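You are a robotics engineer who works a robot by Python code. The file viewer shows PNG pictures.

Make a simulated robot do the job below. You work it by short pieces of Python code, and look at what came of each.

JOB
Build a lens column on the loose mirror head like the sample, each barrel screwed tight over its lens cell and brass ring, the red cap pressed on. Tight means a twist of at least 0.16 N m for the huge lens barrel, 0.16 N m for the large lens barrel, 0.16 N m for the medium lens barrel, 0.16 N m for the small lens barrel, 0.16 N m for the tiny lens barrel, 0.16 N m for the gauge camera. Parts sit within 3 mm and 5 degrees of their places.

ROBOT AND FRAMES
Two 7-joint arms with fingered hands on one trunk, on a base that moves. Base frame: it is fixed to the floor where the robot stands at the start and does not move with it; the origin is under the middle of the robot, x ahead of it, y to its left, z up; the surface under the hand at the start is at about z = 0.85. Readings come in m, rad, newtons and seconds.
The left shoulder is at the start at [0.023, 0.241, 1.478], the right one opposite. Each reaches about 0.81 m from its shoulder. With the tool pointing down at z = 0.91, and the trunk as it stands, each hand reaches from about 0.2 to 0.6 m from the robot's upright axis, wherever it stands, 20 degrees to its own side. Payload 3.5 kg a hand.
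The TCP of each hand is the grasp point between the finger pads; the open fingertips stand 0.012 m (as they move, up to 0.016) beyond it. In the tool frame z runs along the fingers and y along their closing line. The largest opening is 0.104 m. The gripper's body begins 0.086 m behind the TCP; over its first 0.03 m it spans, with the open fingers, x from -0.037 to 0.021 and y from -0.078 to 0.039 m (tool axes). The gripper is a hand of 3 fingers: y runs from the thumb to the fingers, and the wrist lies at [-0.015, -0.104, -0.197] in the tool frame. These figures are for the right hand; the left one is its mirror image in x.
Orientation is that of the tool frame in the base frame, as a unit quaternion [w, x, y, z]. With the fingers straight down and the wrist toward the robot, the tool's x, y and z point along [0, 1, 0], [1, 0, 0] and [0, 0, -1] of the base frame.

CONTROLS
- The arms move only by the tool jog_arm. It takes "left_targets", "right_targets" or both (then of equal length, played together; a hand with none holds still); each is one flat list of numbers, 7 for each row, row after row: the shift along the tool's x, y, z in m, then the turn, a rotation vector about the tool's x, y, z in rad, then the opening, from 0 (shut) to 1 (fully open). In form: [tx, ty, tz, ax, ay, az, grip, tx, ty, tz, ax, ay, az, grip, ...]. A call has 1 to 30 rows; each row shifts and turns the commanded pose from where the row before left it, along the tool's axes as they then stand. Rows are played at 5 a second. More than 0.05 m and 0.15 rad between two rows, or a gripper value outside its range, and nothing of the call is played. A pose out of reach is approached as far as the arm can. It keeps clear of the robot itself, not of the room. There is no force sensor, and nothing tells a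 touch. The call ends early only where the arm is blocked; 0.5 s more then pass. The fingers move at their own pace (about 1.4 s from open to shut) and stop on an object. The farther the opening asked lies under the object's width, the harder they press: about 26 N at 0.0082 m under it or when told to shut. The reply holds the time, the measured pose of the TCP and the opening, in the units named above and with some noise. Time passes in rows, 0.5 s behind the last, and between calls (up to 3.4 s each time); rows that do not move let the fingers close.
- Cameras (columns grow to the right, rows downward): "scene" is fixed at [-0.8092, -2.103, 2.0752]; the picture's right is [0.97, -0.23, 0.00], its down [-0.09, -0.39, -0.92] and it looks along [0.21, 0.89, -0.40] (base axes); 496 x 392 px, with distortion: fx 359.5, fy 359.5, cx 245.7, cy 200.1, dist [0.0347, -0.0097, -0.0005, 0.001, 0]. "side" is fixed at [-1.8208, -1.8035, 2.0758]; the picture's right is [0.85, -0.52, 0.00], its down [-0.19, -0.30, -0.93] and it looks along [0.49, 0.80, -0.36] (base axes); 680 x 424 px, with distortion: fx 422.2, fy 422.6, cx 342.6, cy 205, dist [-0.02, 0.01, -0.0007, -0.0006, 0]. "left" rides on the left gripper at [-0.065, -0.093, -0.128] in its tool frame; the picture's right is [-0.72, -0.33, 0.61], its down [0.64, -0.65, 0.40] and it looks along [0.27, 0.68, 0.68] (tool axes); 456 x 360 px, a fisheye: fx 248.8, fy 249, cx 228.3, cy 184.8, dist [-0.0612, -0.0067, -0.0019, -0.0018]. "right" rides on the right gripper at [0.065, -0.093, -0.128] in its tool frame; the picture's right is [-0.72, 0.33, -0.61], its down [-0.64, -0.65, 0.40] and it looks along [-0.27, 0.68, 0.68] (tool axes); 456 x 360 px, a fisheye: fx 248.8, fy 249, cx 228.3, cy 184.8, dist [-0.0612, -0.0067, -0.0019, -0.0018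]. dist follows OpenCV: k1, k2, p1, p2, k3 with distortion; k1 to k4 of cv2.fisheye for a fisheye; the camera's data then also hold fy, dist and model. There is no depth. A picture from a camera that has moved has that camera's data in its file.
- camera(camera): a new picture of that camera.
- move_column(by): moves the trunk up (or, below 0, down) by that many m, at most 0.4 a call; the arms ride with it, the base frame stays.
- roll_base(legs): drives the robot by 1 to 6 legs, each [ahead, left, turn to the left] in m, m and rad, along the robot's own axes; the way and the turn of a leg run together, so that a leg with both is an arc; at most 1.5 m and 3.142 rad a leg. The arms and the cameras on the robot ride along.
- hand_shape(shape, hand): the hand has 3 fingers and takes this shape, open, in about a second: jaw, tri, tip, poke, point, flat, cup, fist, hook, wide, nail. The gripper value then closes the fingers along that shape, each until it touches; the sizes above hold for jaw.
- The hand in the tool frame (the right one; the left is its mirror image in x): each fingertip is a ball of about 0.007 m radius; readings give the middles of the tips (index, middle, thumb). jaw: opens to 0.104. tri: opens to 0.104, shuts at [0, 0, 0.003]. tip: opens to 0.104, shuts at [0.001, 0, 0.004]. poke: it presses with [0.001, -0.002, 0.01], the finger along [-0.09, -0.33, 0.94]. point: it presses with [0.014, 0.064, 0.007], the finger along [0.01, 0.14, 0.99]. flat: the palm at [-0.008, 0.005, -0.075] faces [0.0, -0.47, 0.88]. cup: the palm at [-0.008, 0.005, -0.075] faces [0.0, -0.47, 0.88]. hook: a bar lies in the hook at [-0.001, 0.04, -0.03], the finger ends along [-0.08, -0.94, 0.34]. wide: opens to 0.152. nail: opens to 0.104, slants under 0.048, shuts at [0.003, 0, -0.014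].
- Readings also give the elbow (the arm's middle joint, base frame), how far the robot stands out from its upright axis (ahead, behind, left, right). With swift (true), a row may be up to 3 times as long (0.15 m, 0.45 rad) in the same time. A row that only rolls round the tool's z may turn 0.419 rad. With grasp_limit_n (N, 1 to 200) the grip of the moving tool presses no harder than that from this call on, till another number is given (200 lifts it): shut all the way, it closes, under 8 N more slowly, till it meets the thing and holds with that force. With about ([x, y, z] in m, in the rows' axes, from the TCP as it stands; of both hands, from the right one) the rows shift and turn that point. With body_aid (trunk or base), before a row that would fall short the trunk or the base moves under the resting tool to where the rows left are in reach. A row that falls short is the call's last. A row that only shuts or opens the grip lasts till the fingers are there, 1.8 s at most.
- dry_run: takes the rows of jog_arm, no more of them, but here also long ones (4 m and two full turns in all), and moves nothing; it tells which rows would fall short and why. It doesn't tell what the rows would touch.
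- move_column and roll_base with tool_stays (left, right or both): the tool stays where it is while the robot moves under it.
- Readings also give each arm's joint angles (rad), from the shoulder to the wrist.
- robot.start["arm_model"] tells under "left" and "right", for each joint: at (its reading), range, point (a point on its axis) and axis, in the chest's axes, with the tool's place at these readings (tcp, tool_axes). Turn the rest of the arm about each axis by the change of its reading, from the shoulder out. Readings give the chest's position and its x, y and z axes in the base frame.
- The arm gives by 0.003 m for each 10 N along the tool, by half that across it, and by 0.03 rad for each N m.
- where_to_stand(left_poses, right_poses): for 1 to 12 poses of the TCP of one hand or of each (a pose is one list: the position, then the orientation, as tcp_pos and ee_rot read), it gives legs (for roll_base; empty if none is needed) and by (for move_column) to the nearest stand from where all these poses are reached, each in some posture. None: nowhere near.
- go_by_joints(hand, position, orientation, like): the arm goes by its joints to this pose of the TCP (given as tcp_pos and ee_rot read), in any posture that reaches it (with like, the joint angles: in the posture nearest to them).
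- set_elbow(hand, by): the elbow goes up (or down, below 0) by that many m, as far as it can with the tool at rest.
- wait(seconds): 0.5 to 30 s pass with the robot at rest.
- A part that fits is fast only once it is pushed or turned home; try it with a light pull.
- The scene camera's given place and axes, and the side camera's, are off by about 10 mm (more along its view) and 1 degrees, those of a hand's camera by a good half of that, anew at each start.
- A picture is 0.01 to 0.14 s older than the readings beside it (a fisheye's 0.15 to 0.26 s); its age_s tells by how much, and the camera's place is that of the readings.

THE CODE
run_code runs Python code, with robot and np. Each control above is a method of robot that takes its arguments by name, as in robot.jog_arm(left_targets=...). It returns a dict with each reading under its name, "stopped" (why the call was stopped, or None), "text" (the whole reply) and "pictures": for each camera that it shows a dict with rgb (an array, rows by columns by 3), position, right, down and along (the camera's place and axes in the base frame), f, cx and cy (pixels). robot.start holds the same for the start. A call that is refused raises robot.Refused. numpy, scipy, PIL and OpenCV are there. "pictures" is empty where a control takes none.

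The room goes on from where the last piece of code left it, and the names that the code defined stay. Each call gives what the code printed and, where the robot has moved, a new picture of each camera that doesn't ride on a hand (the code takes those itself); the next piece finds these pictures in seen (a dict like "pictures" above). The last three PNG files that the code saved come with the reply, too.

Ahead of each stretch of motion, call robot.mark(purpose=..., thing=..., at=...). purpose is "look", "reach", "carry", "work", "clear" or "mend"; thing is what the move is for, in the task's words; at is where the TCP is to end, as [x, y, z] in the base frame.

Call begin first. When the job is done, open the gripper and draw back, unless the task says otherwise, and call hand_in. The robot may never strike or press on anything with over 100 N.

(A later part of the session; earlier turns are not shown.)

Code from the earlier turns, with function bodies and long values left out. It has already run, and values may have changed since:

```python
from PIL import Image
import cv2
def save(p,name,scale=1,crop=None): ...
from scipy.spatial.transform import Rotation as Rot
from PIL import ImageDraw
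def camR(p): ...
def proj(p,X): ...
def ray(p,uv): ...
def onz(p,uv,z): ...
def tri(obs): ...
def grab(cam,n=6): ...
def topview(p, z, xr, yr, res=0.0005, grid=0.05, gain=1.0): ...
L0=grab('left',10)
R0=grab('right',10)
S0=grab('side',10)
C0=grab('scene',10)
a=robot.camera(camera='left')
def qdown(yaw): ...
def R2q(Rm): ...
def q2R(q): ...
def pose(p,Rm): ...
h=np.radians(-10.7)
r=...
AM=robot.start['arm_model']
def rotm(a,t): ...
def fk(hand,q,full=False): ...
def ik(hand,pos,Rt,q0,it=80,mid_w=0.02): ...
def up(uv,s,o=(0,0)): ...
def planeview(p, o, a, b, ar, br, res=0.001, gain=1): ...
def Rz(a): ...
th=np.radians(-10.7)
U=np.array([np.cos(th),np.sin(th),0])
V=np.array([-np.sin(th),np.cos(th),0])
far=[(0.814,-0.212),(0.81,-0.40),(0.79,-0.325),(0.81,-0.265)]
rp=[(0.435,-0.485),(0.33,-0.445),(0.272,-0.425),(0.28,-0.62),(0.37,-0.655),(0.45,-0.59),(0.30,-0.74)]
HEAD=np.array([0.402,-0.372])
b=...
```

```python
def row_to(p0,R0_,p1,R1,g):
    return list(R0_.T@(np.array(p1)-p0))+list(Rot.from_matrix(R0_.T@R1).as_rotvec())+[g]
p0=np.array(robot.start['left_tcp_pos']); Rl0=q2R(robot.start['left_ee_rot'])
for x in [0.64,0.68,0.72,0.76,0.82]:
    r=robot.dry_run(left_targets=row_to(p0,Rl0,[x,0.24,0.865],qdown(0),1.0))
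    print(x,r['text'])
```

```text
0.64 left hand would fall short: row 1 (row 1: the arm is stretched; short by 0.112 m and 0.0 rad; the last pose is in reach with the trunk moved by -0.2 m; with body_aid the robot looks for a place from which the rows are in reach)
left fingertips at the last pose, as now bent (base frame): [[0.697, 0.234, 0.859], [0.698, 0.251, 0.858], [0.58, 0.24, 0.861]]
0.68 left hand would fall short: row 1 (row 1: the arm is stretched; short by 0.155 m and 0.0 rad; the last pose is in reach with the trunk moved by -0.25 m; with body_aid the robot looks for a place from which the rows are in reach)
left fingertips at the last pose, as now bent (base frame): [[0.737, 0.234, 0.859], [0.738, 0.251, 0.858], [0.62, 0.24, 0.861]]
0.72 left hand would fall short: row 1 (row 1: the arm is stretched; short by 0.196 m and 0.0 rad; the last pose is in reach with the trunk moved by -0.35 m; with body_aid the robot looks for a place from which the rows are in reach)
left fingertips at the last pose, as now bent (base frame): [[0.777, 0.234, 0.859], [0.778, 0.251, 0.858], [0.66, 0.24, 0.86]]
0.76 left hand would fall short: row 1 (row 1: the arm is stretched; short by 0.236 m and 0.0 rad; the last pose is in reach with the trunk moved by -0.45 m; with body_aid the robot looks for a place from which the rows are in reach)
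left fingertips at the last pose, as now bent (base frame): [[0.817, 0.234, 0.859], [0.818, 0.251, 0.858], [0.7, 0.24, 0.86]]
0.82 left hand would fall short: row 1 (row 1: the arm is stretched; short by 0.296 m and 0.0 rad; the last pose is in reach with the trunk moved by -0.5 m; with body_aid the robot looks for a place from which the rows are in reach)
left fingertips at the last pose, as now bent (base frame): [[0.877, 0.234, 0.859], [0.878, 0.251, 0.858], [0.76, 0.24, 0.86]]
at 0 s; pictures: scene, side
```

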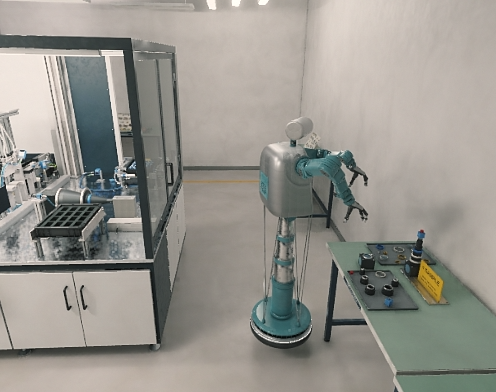

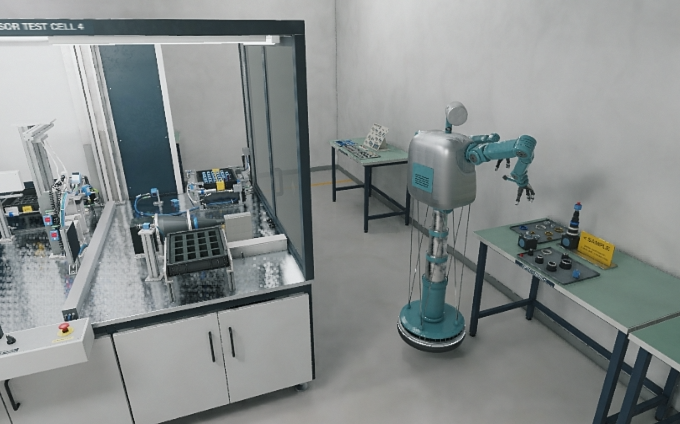

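```python
from scipy.optimize import least_squares
def adj(p,x):
    q=dict(p); Rm=camR(p)@Rot.from_rotvec(x[:3]).as_matrix().T
    q['right'],q['down'],q['along']=Rm; q['position']=np.array(p['position'])+x[3:6]; return q
print('leg foot',onz(R0,up((118,592),2.5),0.0), 'corner',tri([(L0,up((905,862),2.5)),(R0,up((15,360),2.5))]))
st=robot.start
def tipw(hnd,i,s=st): return np.array(s[hnd+'_tcp_pos'])+q2R(s[hnd+'_ee_rot'])@np.array(s[hnd+'_fingertips'][i])
pts=[np.array([0.301,-0.017,0.856]),np.array([0.620,-0.176,0.870]),np.array([0.721,-0.233,0.872]),tipw('right',2),tipw('left',2)]
uC=[(480,562),(749,582),(845,596),(574,457),(597,279)]; uS=[(374,528),(571,509),(641,508),(547,414),(465,277)]
def fitcam(p,uvs):
    r=least_squares(lambda x:np.r_[(proj(adj(p,x),np.array(pts))-uvs).ravel()/0.5,x[3:]/0.01,x[:3]/0.02],np.zeros(6)); print(np.round(r.x,4),np.round(r.fun[:10],1)); return r.x
xC=fitcam(C0,np.array([up(u,5,(230,130)) for u in uC])); xS=fitcam(S0,np.array([up(u,4,(380,100)) for u in uS]))
C1=adj(C0,xC); S1=adj(S0,xS)
print('cap top',tri([(L0,up((1030,62),2.5)),(S1,up((285,75),10,(550,195))),(C1,up((960,503),5,(230,130)))]))
print('head top',tri([(R0,up((382,517),2.5)),(S1,up((600,540),4,(380,100))),(C1,up((688,630),5,(230,130)))]))
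print('leg foot',tri([(S1,up((371,941),4,(380,100))),(C1,up((485,1052),5,(230,130)))]))
print('cable top',tri([(S1,up((360,422),4,(380,100))),(C1,up((407,425),5,(230,130)))]))
print('cable bottom',tri([(S1,up((307,888),4,(380,100))),(C1,up((343,975),5,(230,130)))]))
def overlay(p,polys,crop,s,name):
    im=Image.fromarray(np.clip(p['rgb'],0,255).astype(np.uint8)).crop(crop); im=im.resize((int(im.width*s),int(im.height*s)),Image.BICUBIC); d=ImageDraw.Draw(im)
    for P in polys:
        uv=(proj(p,np.array(P))-crop[:2]+.5)*s-.5; d.line([tuple(u) for u in uv],fill=(255,0,0))
    im.save(name)
box=lambda x0,x1,y0,y1,z:[[x0,y0,z],[x1,y0,z],[x1,y1,z],[x0,y1,z],[x0,y0,z]]
polys=[box(-0.15,0.12,-0.17,0.17,1.15),box(-0.15,0.12,-0.17,0.17,1.55)]
overlay(C1,polys,(240,120,380,260),6,'a.png'); overlay(S1,polys,(390,100,530,240),6,'b.png')
```

```text
leg foot [[ 0.35700764 -0.07687424  0.        ]] corner (array([ 0.30689759, -0.01215839,  0.84355878]), [array([-0.2,  0.5]), array([0.4, 0. ])])
[ 0.0336 -0.0118 -0.0053  0.0184  0.0031 -0.0126] [ 0.5 -0.2 -0.3 -0.3 -2.1 -1.6  1.4  1.5  1.   0.6]
[ 0.0078  0.0123  0.0001  0.0056 -0.0035 -0.0133] [-0.9 -1.1  1.  -0.5 -1.1 -1.5  0.9  1.7  0.2  1.4]
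cap top (array([ 0.63696429, -0.50786085,  1.1478639 ]), [array([-0.2, -0.6]), array([-0.2,  0.4]), array([ 0.1, -0.3])])
head top (array([ 0.40759023, -0.36629638,  0.93214272]), [array([ 3.1, -0.2]), array([-1.1,  0.7]), array([ 0.2, -0.5])])
leg foot (array([ 0.35788479, -0.06838913,  0.00741627]), [array([-0.1, -0.5]), array([0. , 0.5])])
cable top (array([ 0.12453417, -0.11961371,  1.12229909]), [array([-0.1, -1. ]), array([-0. ,  0.9])])
cable bottom (array([ 0.07117681, -0.15535726,  0.28924985]), [array([0. , 0.2]), array([-0. , -0.2])])
at 0 s; pictures: a.png, b.png
```

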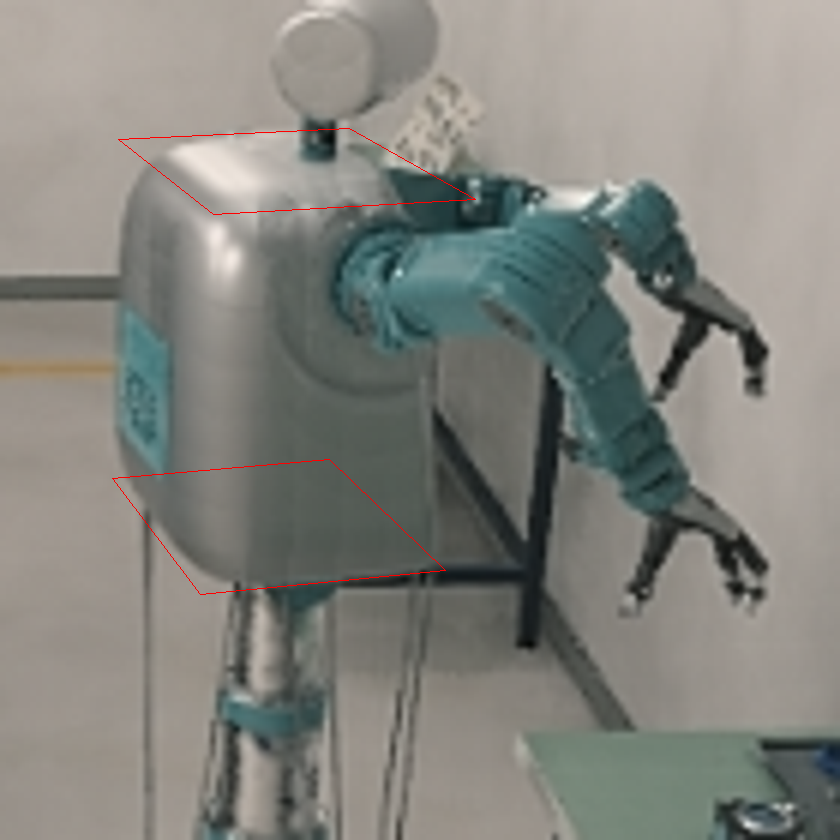

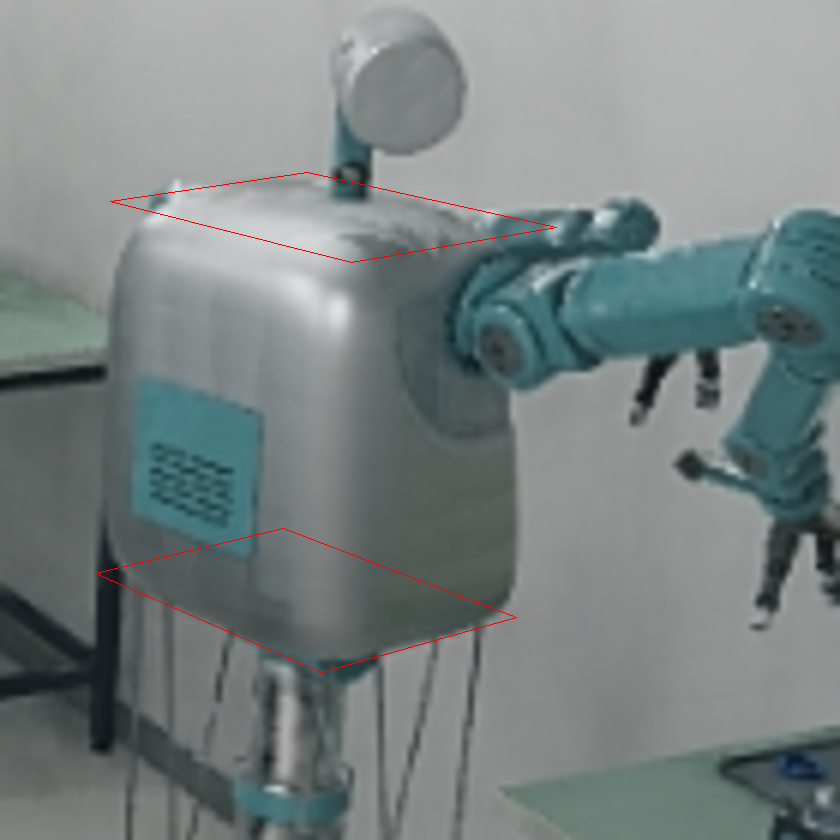

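```python
def chestframe(u0,v0,hd,dz): return u0*U+v0*V+np.array([0,0,1.477+dz]),Rz(np.radians(hd))
def ikw(hand,ch,pos,Rt,q0): 
    c,Rc=ch; return ik(hand,Rc.T@(np.array(pos)-c),Rc.T@Rt,q0)
seeds={'left':[AM['left']['at'],[0.6,0.6,-1.0,1.6,0,0,0],[0.5,1.2,-1.0,2.0,0.3,-0.5,-1.0]],'right':[AM['right']['at'],[0.6,0.6,-1.0,1.6,0,0,0]]}
def holdR(az,pitch):
    z=np.array([np.cos(az)*np.cos(pitch),np.sin(az)*np.cos(pitch),-np.sin(pitch)]); y=np.array([-np.sin(az),np.cos(az),0]); return np.c_[np.cross(y,z),y,z]
for cfg in [(0.12,-0.26,-40,-0.23),(0.12,-0.26,-40,-0.12)]:
    ch=chestframe(*cfg); print(cfg)
    for z in [0.95,1.12]:
        q=AM['right']['at']; out=[]
        for yaw in list(range(0,181,20)):
            q,e1,e2=ikw('right',ch,[0.405,-0.37,z],qdown(np.radians(yaw)),q); out.append((yaw,e1<0.002 and e2<0.01))
        q=AM['right']['at']
        for yaw in list(range(0,-141,-20)):
            q,e1,e2=ikw('right',ch,[0.405,-0.37,z],qdown(np.radians(yaw)),q); out.append((yaw,e1<0.002 and e2<0.01))
        print(' right z',z,sorted(set(y for y,o in out if o)))
        for s in seeds['left']:
            out=[]
            for yaw in range(-140,41,20):
                q,e1,e2=ikw('left',ch,[0.405,-0.37,z],qdown(np.radians(yaw)),s); out.append((yaw,e1<0.002 and e2<0.01))
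            print('  left z',z,[y for y,o in out if o])
    for s in seeds['left']:
        q,e1,e2=ikw('left',ch,[0.405,-0.37,0.89],holdR(np.radians(-107),np.radians(25)),s); print('  hold',np.round(q,2),round(e1,3),round(e2,3),np.round(ch[0]+ch[1]@fk('left',q,True)[2][3],2))
        q,e1,e2=ikw('left',ch,[0.81,-0.40,0.868],qdown(np.radians(-30)),s); print('  far',np.round(q,2),round(e1,3),round(e2,3))
```

```text
(0.12, -0.26, -40, -0.23)
 right z 0.95 [-60, -40, -20, 0, 20, 40, 60, 80, 100, 120]
  left z 0.95 [-100, -80, -20, 0, 20, 40]
  left z 0.95 [-140, -120, -100, -80, -20, 0, 20]
  left z 0.95 [-140, -120, -100, -80, -20, 0, 20]
 right z 1.12 [-60, -40, -20, 0, 20, 40, 60, 80, 100, 120]
  left z 1.12 [-100, -80, -20, 0, 20, 40]
  left z 1.12 [-140, -120, -100, -80]
  left z 1.12 [-140, -120, -100, -80]
  hold [-0.61  0.4  -0.12  2.19 -2.43  0.33 -2.33] 0.0 0.0 [0.21 0.07 1.  ]
  far [ 1.27  0.56 -1.67  0.65 -1.8   0.6  -2.68] 0.0 0.0
  hold [-0.61  0.43 -0.14  2.19  0.65 -0.31  0.89] 0.0 0.0 [0.22 0.07 1.  ]
  far [ 0.98  0.44 -0.62  0.65  0.63 -0.85  0.21] 0.0 0.0
  hold [ 0.73  1.11 -1.94  2.19 -1.06 -0.93 -2.99] 0.0 0.003 [0.48 0.03 1.12]
  far [ 0.94  0.39 -0.42  0.65  0.48 -0.89  0.13] 0.0 0.0
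(0.12, -0.26, -40, -0.12)
 right z 0.95 [-60, -40, -20, 0, 20, 40, 60, 80, 100]
  left z 0.95 [-100, -80, -20, 0, 20, 40]
  left z 0.95 [-140, -120, -100, -80, -60, -40, -20, 0, 20, 40]
  left z 0.95 [-140, -120, -100, -80, -60, -40, -20, 0, 20]
 right z 1.12 [-40, -20, 0, 20, 40, 60, 80, 100, 120]
  left z 1.12 [-100, 0, 20, 40]
  left z 1.12 [-140, -120, -100]
  left z 1.12 [-140, -120, -100]
  hold [-0.4   0.57 -0.48  1.74 -2.26 -0.13 -2.4 ] 0.0 0.0 [0.28 0.06 1.11]
  far [ 1.08  0.43 -1.87  0.43 -1.57  0.34 -2.72] 0.039 0.034
  hold [-0.41  0.56 -0.47  1.74  0.81  0.12  0.8 ] 0.0 0.0 [0.27 0.06 1.11]
  far [ 1.03  0.3  -1.64  0.15  1.73 -0.38  0.01] 0.033 0.011
  hold [ 0.26  0.91 -1.5   1.74 -1.4  -0.75 -2.77] 0.0 0.0 [0.42 0.03 1.16]
  far [ 1.06  0.4  -1.69  0.36  1.48 -0.37  0.31] 0.031 0.017
at 0 s; pictures: none, as the robot has not moved
```

```python
robot.mark(purpose='reach',thing='stand at the mirror head and the trays',at=[0.368,-0.595,1.287])
r=robot.roll_base(legs=[[0.079,-0.222,0.0],[0,0,-0.785]])
print(r['text'])
st1=r
L1=grab('left',12); R1=grab('right',12)
print(L1['position'],R1['position'])
save(L1,'a.png',2.5); save(R1,'b.png',2.5)
```

```text
t: 3.7
left_tcp_pos: [0.3671, -0.5946, 1.2851]
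left_ee_rot: [0.0, 0.924, 0.383, 0.001]
left_width: 0.1035
left_shape: jaw
left_fingertips: [[-0.0056, 0.0576, 0.0026], [0.0109, 0.0591, 0.0035], [0.0006, -0.0591, 0.0019]]
left_joint angles: [1.388, 0.035, -1.342, 1.593, -2.414, 1.717, -1.749]
left_elbow: [0.4666, -0.2912, 1.4271]
right_tcp_pos: [0.0022, -0.688, 1.1919]
right_ee_rot: [0.0, 0.924, 0.383, 0.002]
right_width: 0.1037
right_shape: jaw
right_fingertips: [[0.0056, 0.0585, 0.003], [-0.0112, 0.0596, 0.0047], [-0.0001, -0.0581, 0.0022]]
right_joint angles: [0.307, 1.99, -1.009, 2.51, 0.321, -0.562, 1.518]
right_elbow: [-0.2874, -0.5987, 1.5784]
trunk travel left (down, up): [-0.572, 0.182]
robot x, y, heading: [0.0788, -0.2207, -0.785]
stands out: [0.544, 0.24, 0.299, 0.598]
chest position: [0.0813, -0.222, 1.4778]
chest axes: [[0.7079, -0.7062, -0.0084], [0.7062, 0.708, 0.0003], [0.0057, -0.0062, 1.0]]
[ 0.2547 -0.5766  1.4128] [-0.0184 -0.5773  1.3188]
at 4 s; pictures: scene, side, a.png, b.png
```

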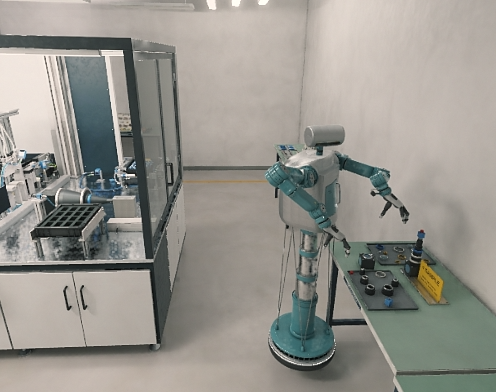

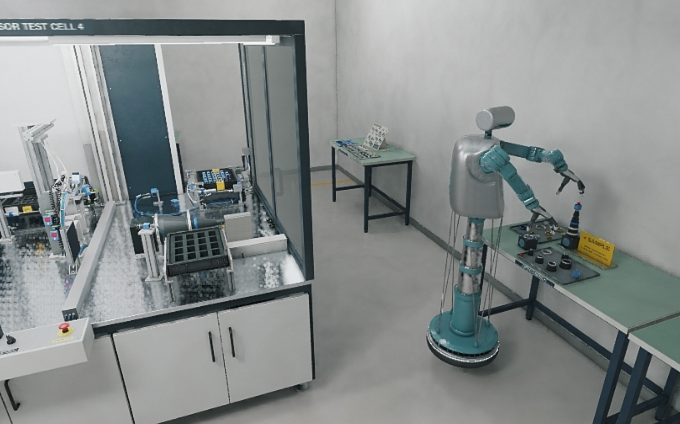

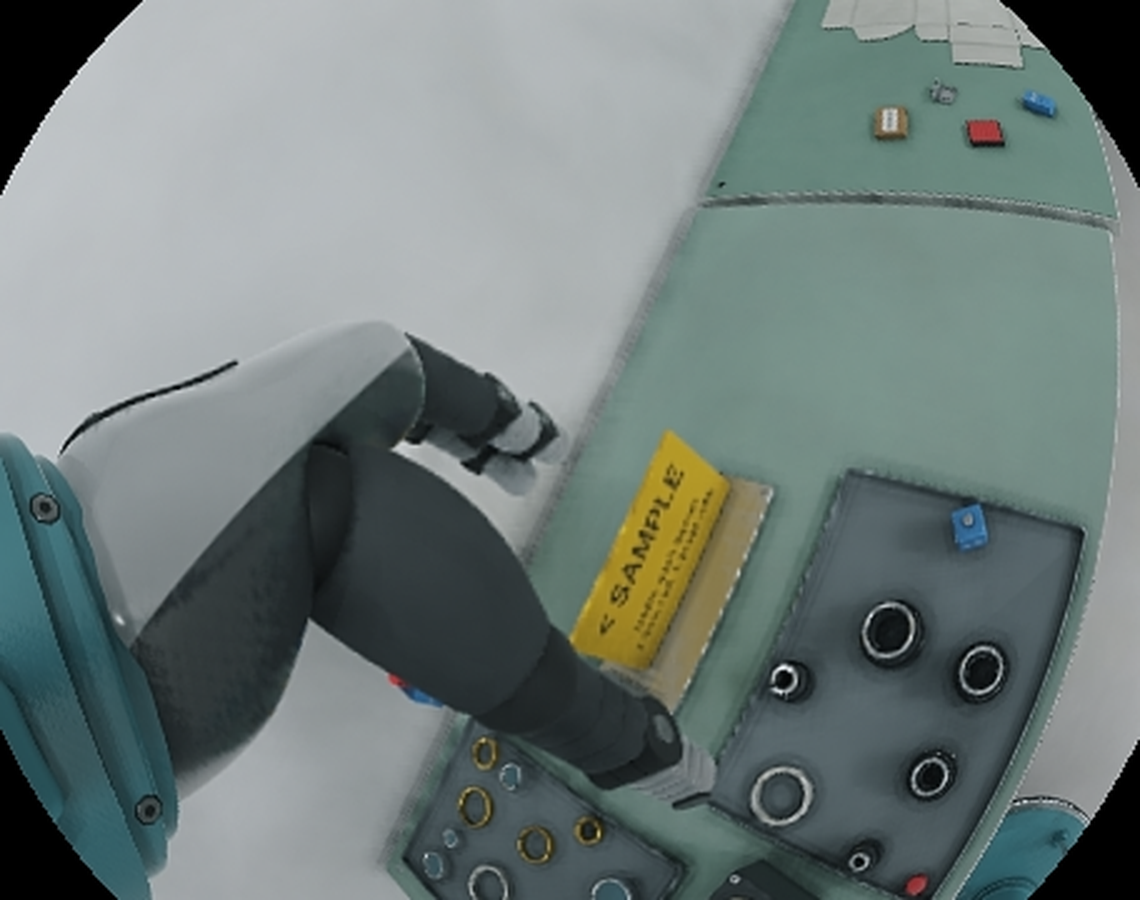

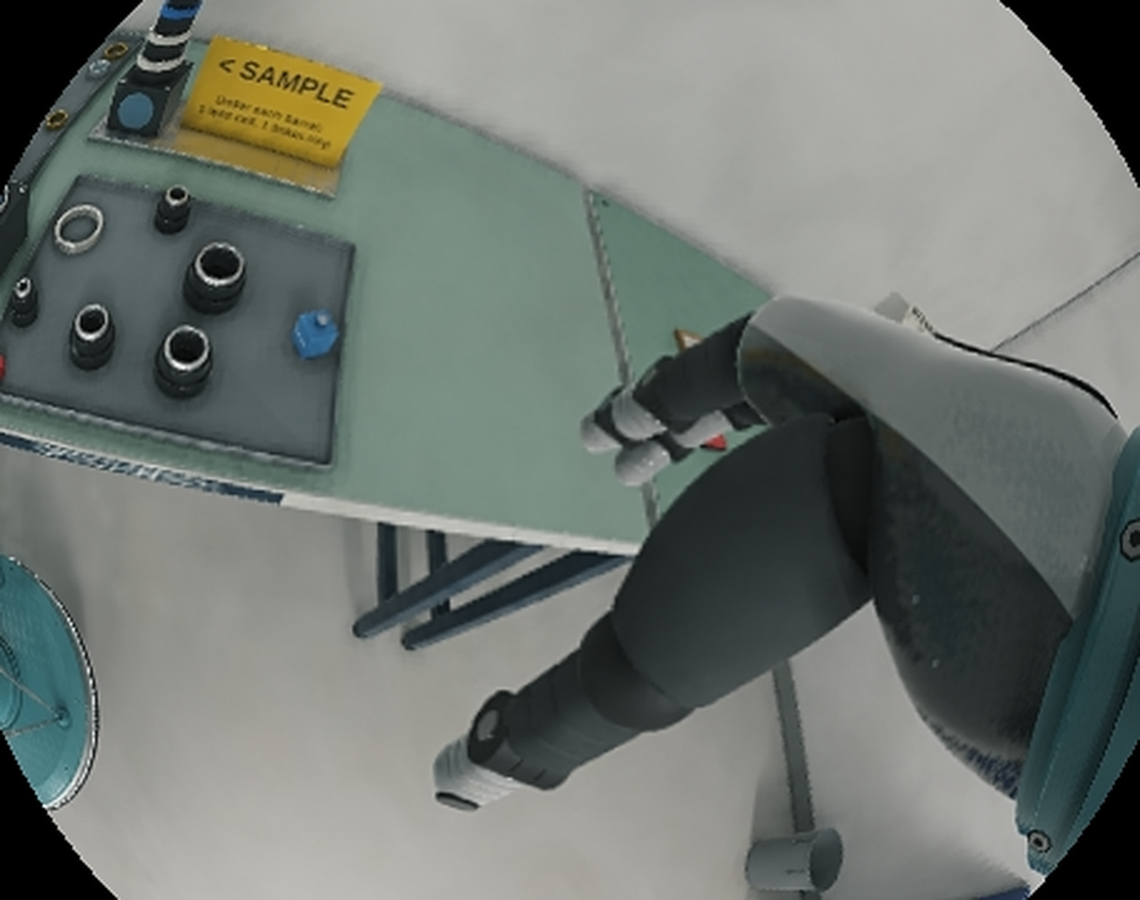

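```python
VIEWS={'L0':('left',L0),'R0':('right',R0),'L1':('left',L1),'R1':('right',R1)}
OBS0={
'blue':{'L0':(881,491),'R0':(338,268)},
'whiteA':{'L0':(862,388),'R0':(428,260),'L1':(488,886)},
'cell1':{'L0':(1015,438),'R0':(405,384)},
'brass5':{'L0':(946,445),'R0':(387,323)},
'cell5':{'L0':(959,479),'R0':(357,328)},
'brass1':{'L0':(880,302),'R0':(510,288),'L1':(475,806)},
'brass2':{'L0':(944,357),'R0':(468,330),'L1':(534,845)},
'brass3':{'L0':(914,260),'R0':(556,323),'L1':(485,752),'R1':(116,49)},
'brass4':{'L0':(1011,362),'R0':(477,392),'L1':(588,830),'R1':(57,118)},
'cell2':{'L0':(795,347),'R0':(458,214),'L1':(432,865)},
'cell3':{'L0':(943,285),'R0':(538,338),'L1':(510,776),'R1':(99,66)},
'cell4':{'L0':(835,323),'R0':(485,247),'L1':(450,839)},
'whiteB':{'R0':(478,602),'L1':(781,795),'R1':(79,227)},
'bar5':{'R0':(404,669),'L1':(859,861),'R1':(23,287)},
'bar2':{'R0':(553,831),'L1':(981,671),'R1':(186,347)},
'bar1':{'L1':(889,631),'R1':(219,263)},
'bar3':{'L1':(931,776),'R1':(92,319)},
'bar4':{'L1':(784,680),'R1':(177,194)},
'cam':{'R0':(671,845),'L1':(967,519),'R1':(322,318)},
'cap':{'R0':(339,722),'L1':(915,886)},
'head':{'R0':(382,517)},
}
P0={}
for k,o in OBS0.items():
    if len(o)>1:
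        X,res=tri([(VIEWS[v][1],up(uv,2.5)) for v,uv in o.items()]); P0[k]=X; print(k,np.round(X,4),[tuple(x) for x in np.round(res,1).tolist()])
# nominal mounts from readings
MLOG={'left':[],'right':[]}
def logmount(hand,s,p):
    Rt=q2R(s[hand+'_ee_rot']); MLOG[hand].append((Rt.T@(np.array(p['position'])-s[hand+'_tcp_pos']),camR(p)@Rt))
logmount('left',robot.start,L0);logmount('right',robot.start,R0);logmount('left',st1,L1);logmount('right',st1,R1)
for h_ in MLOG:
    for a,b in MLOG[h_]: print(h_,np.round(a,4),np.round(b,4).tolist())
```

```text
blue [ 0.62   -0.1764  0.8701] [(-0.0, 0.3), (0.2, -0.0)]
whiteA [ 0.7434 -0.2373  0.846 ] [(-1.6, -1.0), (0.8, 3.1), (-0.6, 1.8)]
cell1 [ 0.5597 -0.3112  0.8759] [(-0.0, 0.1), (0.1, -0.0)]
brass5 [ 0.609  -0.2557  0.8693] [(-0.0, 0.1), (0.1, -0.0)]
cell5 [ 0.5705 -0.2404  0.8779] [(-0.0, 0.3), (0.3, -0.0)]
brass1 [ 0.8138 -0.3326  0.8419] [(-1.1, -0.5), (0.5, 3.0), (-1.4, 1.4)]
brass2 [ 0.6962 -0.3291  0.8484] [(-1.1, -0.4), (0.7, 3.0), (-1.3, 1.5)]
brass3 [ 0.8251 -0.41    0.8443] [(-1.2, -1.3), (1.4, 3.2), (-1.9, 1.5), (-1.3, 1.3)]
brass4 [ 0.6326 -0.3803  0.8507] [(-0.7, -0.8), (1.1, 3.1), (-2.1, 1.0), (-1.0, 1.0)]
cell2 [ 0.844  -0.2153  0.8531] [(-1.7, -1.0), (0.7, 3.0), (-0.6, 1.8)]
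cell3 [ 0.7629 -0.4003  0.853 ] [(-1.3, -1.1), (0.9, 3.6), (-1.7, 1.1), (-1.0, 0.6)]
cell4 [ 0.8286 -0.2715  0.8527] [(-1.2, -0.8), (0.3, 2.8), (-1.1, 1.4)]
whiteB [ 0.4366 -0.487   0.8521] [(0.1, 2.7), (-2.9, 0.8), (-0.2, 0.6)]
bar5 [ 0.3324 -0.448   0.8854] [(0.5, 2.3), (-2.6, 1.2), (0.1, 0.8)]
bar2 [ 0.2736 -0.6246  0.887 ] [(-0.4, 2.5), (-2.5, 0.8), (0.1, -0.1)]
bar1 [ 0.3585 -0.6507  0.8964] [(-0.1, 0.5), (0.5, 0.0)]
bar3 [ 0.2888 -0.535   0.9006] [(-0.3, 1.0), (0.8, 0.0)]
bar4 [ 0.4444 -0.5968  0.8972] [(-0.1, 0.5), (0.4, 0.0)]
cam [ 0.3054 -0.7501  0.8988] [(-0.7, 2.2), (-2.1, 0.5), (0.3, -0.6)]
cap [ 0.2717 -0.4292  0.8595] [(-0.4, 1.9), (-1.7, 0.4)]
left [-0.0637 -0.0935 -0.1255] [[-0.7198, -0.3259, 0.6129], [0.6397, -0.6542, 0.4035], [0.2695, 0.6825, 0.6794]]
left [-0.0665 -0.0921 -0.1279] [[-0.7195, -0.3256, 0.6134], [0.6403, -0.6531, 0.4044], [0.2689, 0.6837, 0.6784]]
right [ 0.0641 -0.0944 -0.129 ] [[-0.7178, 0.3269, -0.6147], [-0.643, -0.6498, 0.4053], [-0.2669, 0.6862, 0.6767]]
right [ 0.0642 -0.0926 -0.1268] [[-0.7177, 0.3296, -0.6134], [-0.6423, -0.6535, 0.4004], [-0.2689, 0.6814, 0.6807]]
at 4 s; pictures: none, as the robot has not moved
```

```python
def chest_of(s,dz=0):
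    Rc=np.array(s['chest axes']).T; Uu,S_,Vt=np.linalg.svd(Rc); return np.array(s['chest position'])+[0,0,dz],Uu@Vt
def sweep(hand,ch,pos,Rt,q0,n=14,step=0.18):
    c,Rc=ch; pos=Rc.T@(np.array(pos)-c); Rt=Rc.T@Rt
    q,e1,e2=ik(hand,pos,Rt,q0); res=[]
    if e1>0.002 or e2>0.01: return []
    for sgn in(1,-1):
        qq=q.copy(); prev=None; out=[]
        for i in range(n):
            p,Rr,P,A=fk(hand,qq,True); J=np.r_[np.cross(A,p-P).T,A.T]; nv=np.linalg.svd(J)[2][-1]
            if prev is None: nv=nv*np.sign(nv[2])*sgn
            elif nv@prev<0: nv=-nv
            prev=nv; qq,e1,e2=ik(hand,pos,Rt,qq+step*2*nv,it=12,mid_w=0)
            if e1>0.001 or e2>0.005: break
            out.append((qq.copy(),c+Rc@fk(hand,qq,True)[2][3]))
        res=(out[::-1]+res) if sgn==-1 else [(q,c+Rc@fk(hand,q,True)[2][3])]+out
    return res
ch=chest_of(st1,-0.23)
for nm,pos,Rt in [('cell1',[0.56,-0.311,0.87],qdown(np.radians(-45))),('head-70',[0.407,-0.367,0.95],qdown(np.radians(-70))),('headtop-80',[0.407,-0.367,1.11],qdown(np.radians(-80))),('hold',[0.407,-0.367,0.89],holdR(np.radians(-107),np.radians(25)))]:
    print(nm)
    for q,e in sweep('left',ch,pos,Rt,[0.5,1.0,-1.0,2.0,0.6,-1,0.8])[::2]: print('  ',np.round(q,2),np.round(e,2))
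```

```text
cell1
   [ 1.79  0.92 -2.56  2.12  0.3  -0.83  1.91] [ 0.57 -0.04  1.27]
   [ 1.54  1.07 -2.21  2.12  0.37 -0.91  1.64] [ 0.56 -0.    1.22]
   [ 1.11  1.15 -1.7   2.12  0.41 -0.99  1.39] [0.54 0.03 1.18]
   [ 0.67  1.12 -1.18  2.12  0.42 -1.07  1.18] [0.52 0.04 1.13]
   [ 0.28  0.97 -0.68  2.12  0.41 -1.18  0.92] [0.48 0.05 1.08]
   [ 0.04  0.65 -0.27  2.12  0.34 -1.32  0.54] [0.42 0.03 1.  ]
   [-0.01  0.23  0.03  2.12  0.2  -1.44  0.1 ] [ 0.33 -0.03  0.95]
   [ 0.06 -0.19  0.31  2.12  0.02 -1.5  -0.37] [ 0.26 -0.13  0.95]
head-70
   [ 1.98  0.61 -2.48  2.45  0.43 -0.93  1.88] [ 0.55 -0.13  1.33]
   [ 1.64  0.83 -2.1   2.45  0.53 -1.1   1.51] [ 0.57 -0.08  1.25]
   [ 1.22  0.92 -1.63  2.45  0.56 -1.26  1.22] [ 0.56 -0.04  1.17]
   [ 0.78  0.87 -1.16  2.45  0.54 -1.41  0.96] [ 0.53 -0.03  1.1 ]
   [ 0.39  0.66 -0.73  2.45  0.46 -1.59  0.65] [ 0.47 -0.03  1.02]
   [ 0.14  0.32 -0.42  2.45  0.3  -1.75  0.24] [ 0.37 -0.05  0.96]
   [ 0.01 -0.09 -0.2   2.45  0.07 -1.84 -0.22] [ 0.26 -0.11  0.95]
   [-0.03 -0.39 -0.07  2.45 -0.11 -1.84 -0.56] [ 0.2  -0.16  0.97]
   [-0.03 -0.39 -0.07  2.45 -0.11 -1.84 -0.56] [ 0.2  -0.16  0.97]
   [-0.03 -0.39 -0.07  2.45 -0.11 -1.84 -0.56] [ 0.2  -0.16  0.97]
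   [-0.03 -0.39 -0.07  2.45 -0.11 -1.84 -0.56] [ 0.2  -0.16  0.97]
headtop-80
   [ 2.69  0.64 -2.54  2.47  1.31 -0.51  1.22] [ 0.48 -0.04  1.46]
   [ 2.34  0.89 -2.14  2.47  1.33 -0.87  1.08] [ 0.53 -0.03  1.38]
   [ 1.91  0.98 -1.66  2.47  1.3  -1.15  0.99] [ 0.56 -0.03  1.31]
   [ 1.46  0.94 -1.17  2.47  1.26 -1.41  0.91] [ 0.57 -0.05  1.24]
   [ 1.07  0.75 -0.73  2.47  1.17 -1.73  0.79] [ 0.55 -0.08  1.15]
   [ 0.87  0.52 -0.48  2.47  1.05 -2.    0.65] [ 0.52 -0.12  1.09]
hold
   [ 0.17  1.01 -1.25  2.19 -0.93 -0.8   2.97] [0.46 0.08 1.07]
   [-0.21  0.87 -0.79  2.19 -0.84 -0.59  2.7 ] [0.4  0.11 1.04]
   [-0.42  0.66 -0.48  2.19 -0.57 -0.4   2.25] [0.33 0.11 1.01]
   [-0.51  0.49 -0.32  2.19 -0.17 -0.33  1.73] [0.28 0.11 1.  ]
   [-0.55  0.33 -0.2   2.19  0.27 -0.34  1.19] [0.24 0.09 0.99]
   [-0.58  0.13 -0.07  2.19  0.66 -0.44  0.66] [0.19 0.06 0.98]
   [-0.57 -0.2   0.13  2.19  0.9  -0.7   0.19] [ 0.13 -0.01  0.98]
   [-0.53 -0.39  0.26  2.19  0.94 -0.86  0.01] [ 0.1  -0.06  0.99]
   [-0.53 -0.39  0.26  2.19  0.94 -0.86  0.01] [ 0.1  -0.06  0.99]
   [-0.53 -0.39  0.26  2.19  0.94 -0.86  0.01] [ 0.1  -0.06  0.99]
   [-0.53 -0.39  0.26  2.19  0.94 -0.86  0.01] [ 0.1  -0.06  0.99]
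at 4 s; pictures: none, as the robot has not moved
```

```python
import copy
ST=st1
MOUNT={}
def mount_update():
    Rl=np.mean([b for a,b in MLOG['left']],0); Rr=np.mean([b for a,b in MLOG['right']],0)
    M=np.diag([-1,1,1.]); Rrm=np.diag([-1,1,1.])@Rr@M
    n1,n2=len(MLOG['left']),len(MLOG['right'])
    Ra=(Rl*n1+Rrm*n2)/(n1+n2); Uu,S_,Vt=np.linalg.svd(Ra); Ra=Uu@Vt
    MOUNT['left']=(np.array([-0.065,-0.093,-0.128]),Ra); MOUNT['right']=(np.array([0.065,-0.093,-0.128]),np.diag([-1,1,1.])@Ra@M)
mount_update(); print(MOUNT)
def tool_from_cam(hand,p):
    t,Rc=MOUNT[hand]; Rt=camR(p).T@Rc; return np.array(p['position'])-Rt@t,Rt
ch=chest_of(ST)
tp=np.array([0.53,-0.28,1.28]); tR=qdown(np.radians(-45))
sw=sweep('left',ch,tp,tR,[1.0,1.0,-1.3,2.1,0.6,-1.2,1.2])
for q,e in sw[::2]: print(np.round(q,2),np.round(e,2))
like=min(sw,key=lambda t:abs(t[0][2]+1.4))[0]
robot.mark(purpose='reach',thing='lens cell for the huge lens barrel',at=[0.56,-0.311,0.87])
r=robot.go_by_joints(hand='left',position=list(map(float,tp)),orientation=R2q(tR),like=[float(v) for v in like])
print(r['text']); ST=r
L2=grab('left',12); logmount('left',ST,L2); print(tool_from_cam('left',L2))
save(L2,'a.png',2.5)
```

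```text
{'left': (array([-0.065, -0.093, -0.128]), array([[-0.71872215, -0.32701109,  0.61359777],
       [ 0.6413424 , -0.65264903,  0.40339703],
       [ 0.26854869,  0.68345665,  0.67879939]])), 'right': (array([ 0.065, -0.093, -0.128]), array([[-0.71872215,  0.32701109, -0.61359777],
       [-0.6413424 , -0.65264903,  0.40339703],
       [-0.26854869,  0.68345665,  0.67879939]]))}
[ 2.47  1.23 -2.56  2.5   0.97 -1.08  1.38] [0.53 0.07 1.55]
[ 2.47  1.23 -2.56  2.5   0.97 -1.08  1.38] [0.53 0.07 1.55]
[ 2.47  1.23 -2.56  2.5   0.97 -1.08  1.38] [0.53 0.07 1.55]
[ 2.47  1.23 -2.56  2.5   0.97 -1.08  1.38] [0.53 0.07 1.55]
[ 2.47  1.23 -2.56  2.5   0.97 -1.08  1.38] [0.53 0.07 1.55]
[ 2.17  1.32 -2.21  2.5   0.98 -1.19  1.29] [0.53 0.07 1.52]
[ 1.69  1.37 -1.69  2.5   0.97 -1.29  1.22] [0.53 0.08 1.48]
[ 1.2   1.35 -1.17  2.5   0.96 -1.38  1.16] [0.53 0.08 1.45]
[ 0.74  1.26 -0.66  2.5   0.94 -1.51  1.06] [0.53 0.07 1.41]
[ 0.44  0.98 -0.24  2.5   0.84 -1.76  0.86] [0.51 0.04 1.33]
t: 8.1
left_tcp_pos: [0.5295, -0.2798, 1.2791]
left_ee_rot: [0.002, 0.924, 0.381, -0.001]
left_width: 0.104
left_shape: jaw
left_fingertips: [[-0.0056, 0.0576, 0.0026], [0.0109, 0.0591, 0.0035], [0.0006, -0.0591, 0.0019]]
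left_joint angles: [1.335, 1.368, -1.319, 2.501, 0.958, -1.342, 1.18]
left_elbow: [0.5337, 0.0791, 1.4611]
right_tcp_pos: [0.0031, -0.6877, 1.1918]
right_ee_rot: [-0.002, 0.923, 0.384, 0.001]
right_width: 0.1037
right_shape: jaw
right_fingertips: [[0.0056, 0.0585, 0.003], [-0.0112, 0.0596, 0.0047], [-0.0001, -0.0581, 0.0022]]
right_joint angles: [0.307, 1.986, -1.011, 2.508, 0.323, -0.564, 1.515]
right_elbow: [-0.2871, -0.5982, 1.5798]
trunk travel left (down, up): [-0.572, 0.182]
robot x, y, heading: [0.0788, -0.2207, -0.785]
stands out: [0.437, 0.24, 0.594, 0.598]
chest position: [0.0812, -0.223, 1.4772]
chest axes: [[0.7083, -0.7059, -0.0086], [0.7059, 0.7083, 0.0], [0.0061, -0.0061, 1.0]]
(array([ 0.52926107, -0.28009407,  1.27993402]), array([[ 0.70754018,  0.70667041,  0.00195787],
       [ 0.70666821, -0.70752222, -0.00568703],
       [-0.00263362,  0.00540737, -0.99998191]]))
at 8 s; pictures: scene, side, a.png
```

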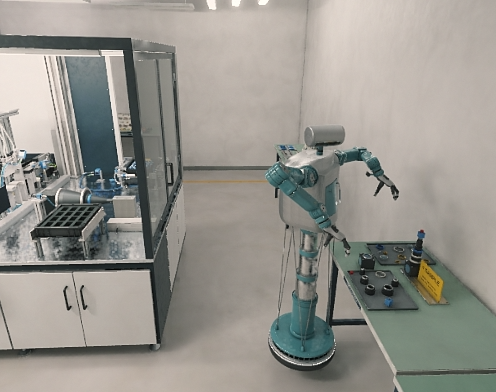

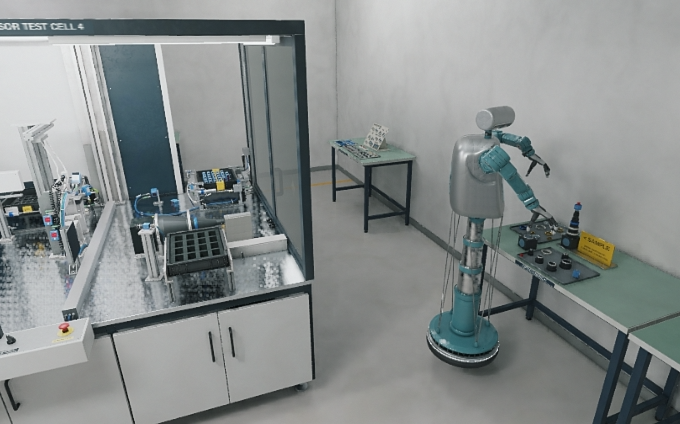

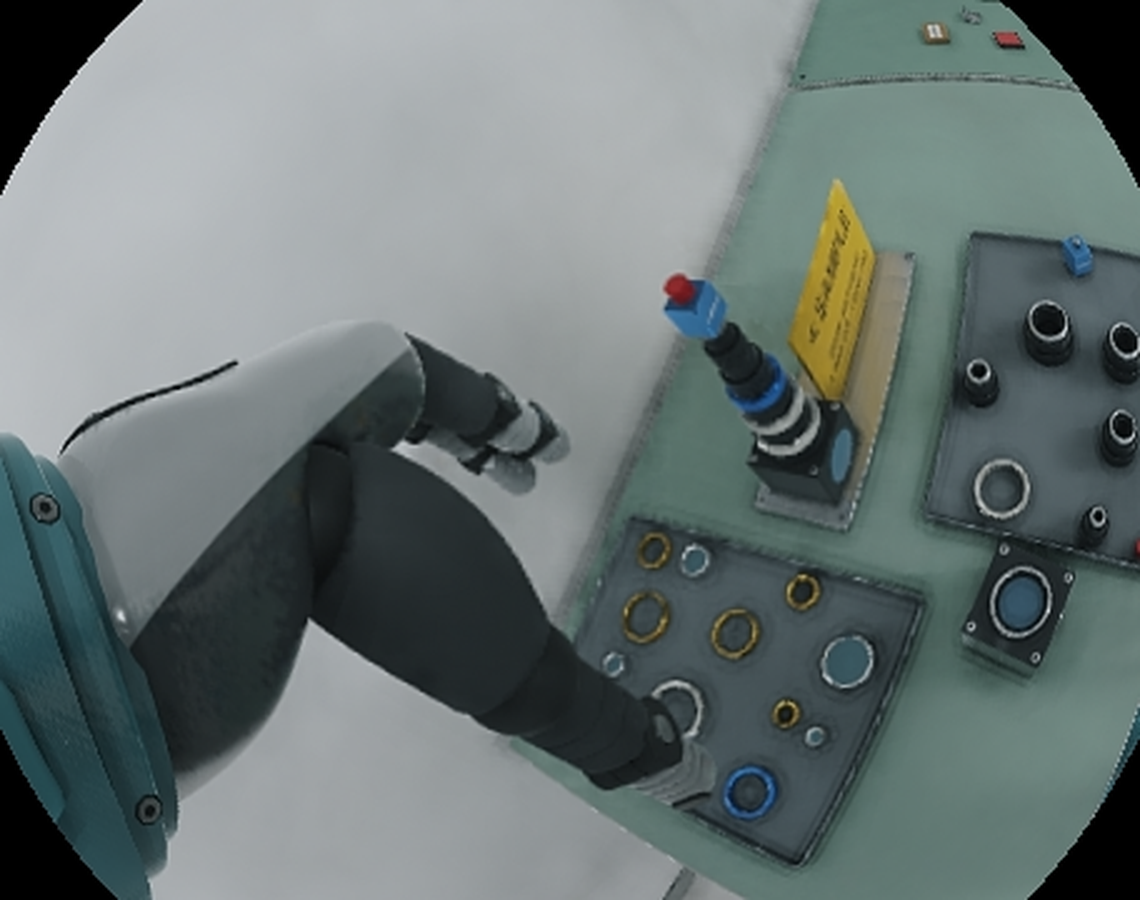

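```python
from scipy.spatial.transform import Slerp
CMD={'left':[tp.copy(),tR.copy(),1.0],'right':[*tool_from_cam('right',R1),1.0]}
CMD['right'][1]=qdown(-0.785)
def plan(hand,wps,v=0.04,w=0.12,blend=0.03,ease=True,start=None):
    """wps: list of (pos,R,g) (None keeps). returns list of absolute samples"""
    p,Rm,g=start or CMD[hand]; Ps=[np.array(p,float)];Rs=[Rm];Gs=[g]
    for a,b,c in wps:
        Ps.append(Ps[-1] if a is None else np.array(a,float)); Rs.append(Rs[-1] if b is None else b); Gs.append(Gs[-1] if c is None else c)
    cost=[max(np.linalg.norm(Ps[i+1]-Ps[i])/v,np.linalg.norm(Rot.from_matrix(Rs[i].T@Rs[i+1]).as_rotvec())/w,1e-3) for i in range(len(Ps)-1)]
    T=np.r_[0,np.cumsum(cost)]; sl=Slerp(T,Rot.from_matrix(np.array(Rs))); Ps=np.array(Ps)
    lin=lambda t:np.array([np.interp(t,T,Ps[:,k]) for k in range(3)])
    def at(t):
        for i in range(1,len(T)-1):
            b=min(blend/v,0.5*cost[i-1],0.5*cost[i])
            if abs(t-T[i])<b:
                s=(t-T[i]+b)/(2*b); return (1-s)**2*lin(T[i]-b)+2*s*(1-s)*Ps[i]+s*s*lin(T[i]+b)
        return lin(t)
    if ease:
        n=int(np.ceil(T[-1]+1.0)); wt=np.ones(n)
        if n>2: wt[0]=0.55; wt[-1]=0.4
    else:
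        n=max(1,int(np.ceil(T[-1]-1e-6))); wt=np.ones(n)
    ts=np.cumsum(wt)/wt.sum()*T[-1]; ts[-1]=T[-1]
    return [(at(t),sl(min(t,T[-1])).as_matrix(),float(np.interp(t,T,Gs))) for t in ts]
def rows_of(hand,samples,start=None):
    p,Rm,g=start or CMD[hand]; out=[]
    for a,b,c in samples:
        out.append([float(x) for x in row_to(p,Rm,a,b,min(1,max(0,c)))]); p,Rm=a,b
    return out
def dry(left=None,right=None):
    for hand,s in(('left',left),('right',right)):
        if s:
            rw=rows_of(hand,s)
            if len(rw)>30:
                idx=np.unique(np.round(np.linspace(0,len(s)-1,30)).astype(int)); rw=rows_of(hand,[s[i] for i in idx])
            t=robot.dry_run(**{hand+'_targets':sum(rw,[])})['text']; print('dry',t.split('\n')[0])
def play(left=None,right=None,verbose=True,**kw):
    global ST
    S={h:list(s) for h,s in(('left',left),('right',right)) if s}
    n=max(len(s) for s in S.values())
    for h in S: S[h]+= [S[h][-1]]*(n-len(S[h]))
    for i in range(0,n,30):
        args={h+'_targets':sum(rows_of(h,S[h][i:i+30]),[]) for h in S}
        ST=robot.jog_arm(**args,**kw)
        for h in S: CMD[h]=list(S[h][i:i+30][-1])
        if ST['stopped']: print('STOPPED',ST['stopped']); print(ST['text']); break
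    if verbose:
        for h in S: show(h)
    return ST
def now(hand):
    return tool_from_cam(hand,robot.camera(camera=hand)['pictures'][hand])
def show(h):
    p,Rm=now(h); c=CMD[h]
    print(h,'t',ST['t'],'pos',np.round(p,4),'meas-cmd mm',np.round((p-c[0])*1e3,1),'rot mrad',np.round(Rot.from_matrix(Rm@c[1].T).as_rotvec()*1e3,1),'w',ST[h+'_width'],'q',np.round(ST[h+'_joint angles'],2))
def look(name,hand,n=10):
    p=grab(hand,n); VIEWS[name]=(hand,p); p['st']={k:v for k,v in ST.items() if k!='pictures'}; logmount(hand,ST,p); return p
VIEWS['L2']=('left',L2)
D=np.radians
s=plan('right',[([0.35,-0.655,1.24],qdown(D(20)),0.9)])
dry(right=s)
robot.mark(purpose='reach',thing='huge lens barrel',at=[0.359,-0.651,0.885])
play(right=s)
R2=look('R2','right')
r=robot.move_column(by=-0.23); ST=r; print(r['text'])
L3=look('L3','left'); R3=look('R3','right')
print(tool_from_cam('left',L3),tool_from_cam('right',R3))
save(R2,'a.png',2.5); save(L3,'b.png',2.5); save(R3,'c.png',2.5)
```

```text
dry every row is in reach
right t 11.0 pos [ 0.3507 -0.6531  1.2409] meas-cmd mm [0.7 1.9 0.9] rot mrad [ 1.9 -2.9  5.1] w 0.0913 q [ 0.95  0.5  -0.72  1.59  1.23 -1.42 -0.39]
t: 14.4
left_tcp_pos: [0.5379, -0.2882, 1.0246]
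left_ee_rot: [-0.035, 0.923, 0.382, -0.017]
left_width: 0.104
left_shape: jaw
left_fingertips: [[-0.0056, 0.0576, 0.0026], [0.0109, 0.0591, 0.0035], [0.0006, -0.0591, 0.0019]]
left_joint angles: [1.04, 1.349, -0.981, 2.51, 0.963, -1.405, 1.136]
left_elbow: [0.5495, 0.0564, 1.2099]
right_tcp_pos: [0.351, -0.6533, 1.0117]
right_ee_rot: [0.001, 0.572, 0.82, 0.001]
right_width: 0.0913
right_shape: jaw
right_fingertips: [[0.0058, 0.0541, 0.0035], [-0.0107, 0.0536, 0.0034], [-0.0002, -0.0549, 0.0031]]
right_joint angles: [0.955, 0.532, -0.67, 1.756, 1.196, -1.457, -0.305]
right_elbow: [0.0038, -0.6806, 1.0876]
trunk travel left (down, up): [-0.342, 0.412]
robot x, y, heading: [0.0788, -0.2206, -0.785]
stands out: [0.548, 0.24, 0.596, 0.454]
chest position: [0.1052, -0.2442, 1.2491]
chest axes: [[0.705, -0.7027, -0.0959], [0.7059, 0.7083, 0.0], [0.0679, -0.0677, 0.9954]]
the left hand was carried 0.012 m aside
(array([ 0.53669531, -0.28908554,  1.0228105 ]), array([[ 0.70750982,  0.7043974 , -0.0570452 ],
       [ 0.70668224, -0.7058061 ,  0.04937567],
       [-0.00548276, -0.0752466 , -0.99714988]])) (array([ 0.35050471, -0.65442706,  1.01312199]), array([[-3.43466982e-01,  9.39155350e-01,  4.20237954e-03],
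       [ 9.39164741e-01,  3.43464248e-01,  1.37870011e-03],
       [-1.48553542e-04,  4.42026465e-03, -9.99990220e-01]]))
at 14 s; pictures: scene, side, a.png, b.png, c.png
```

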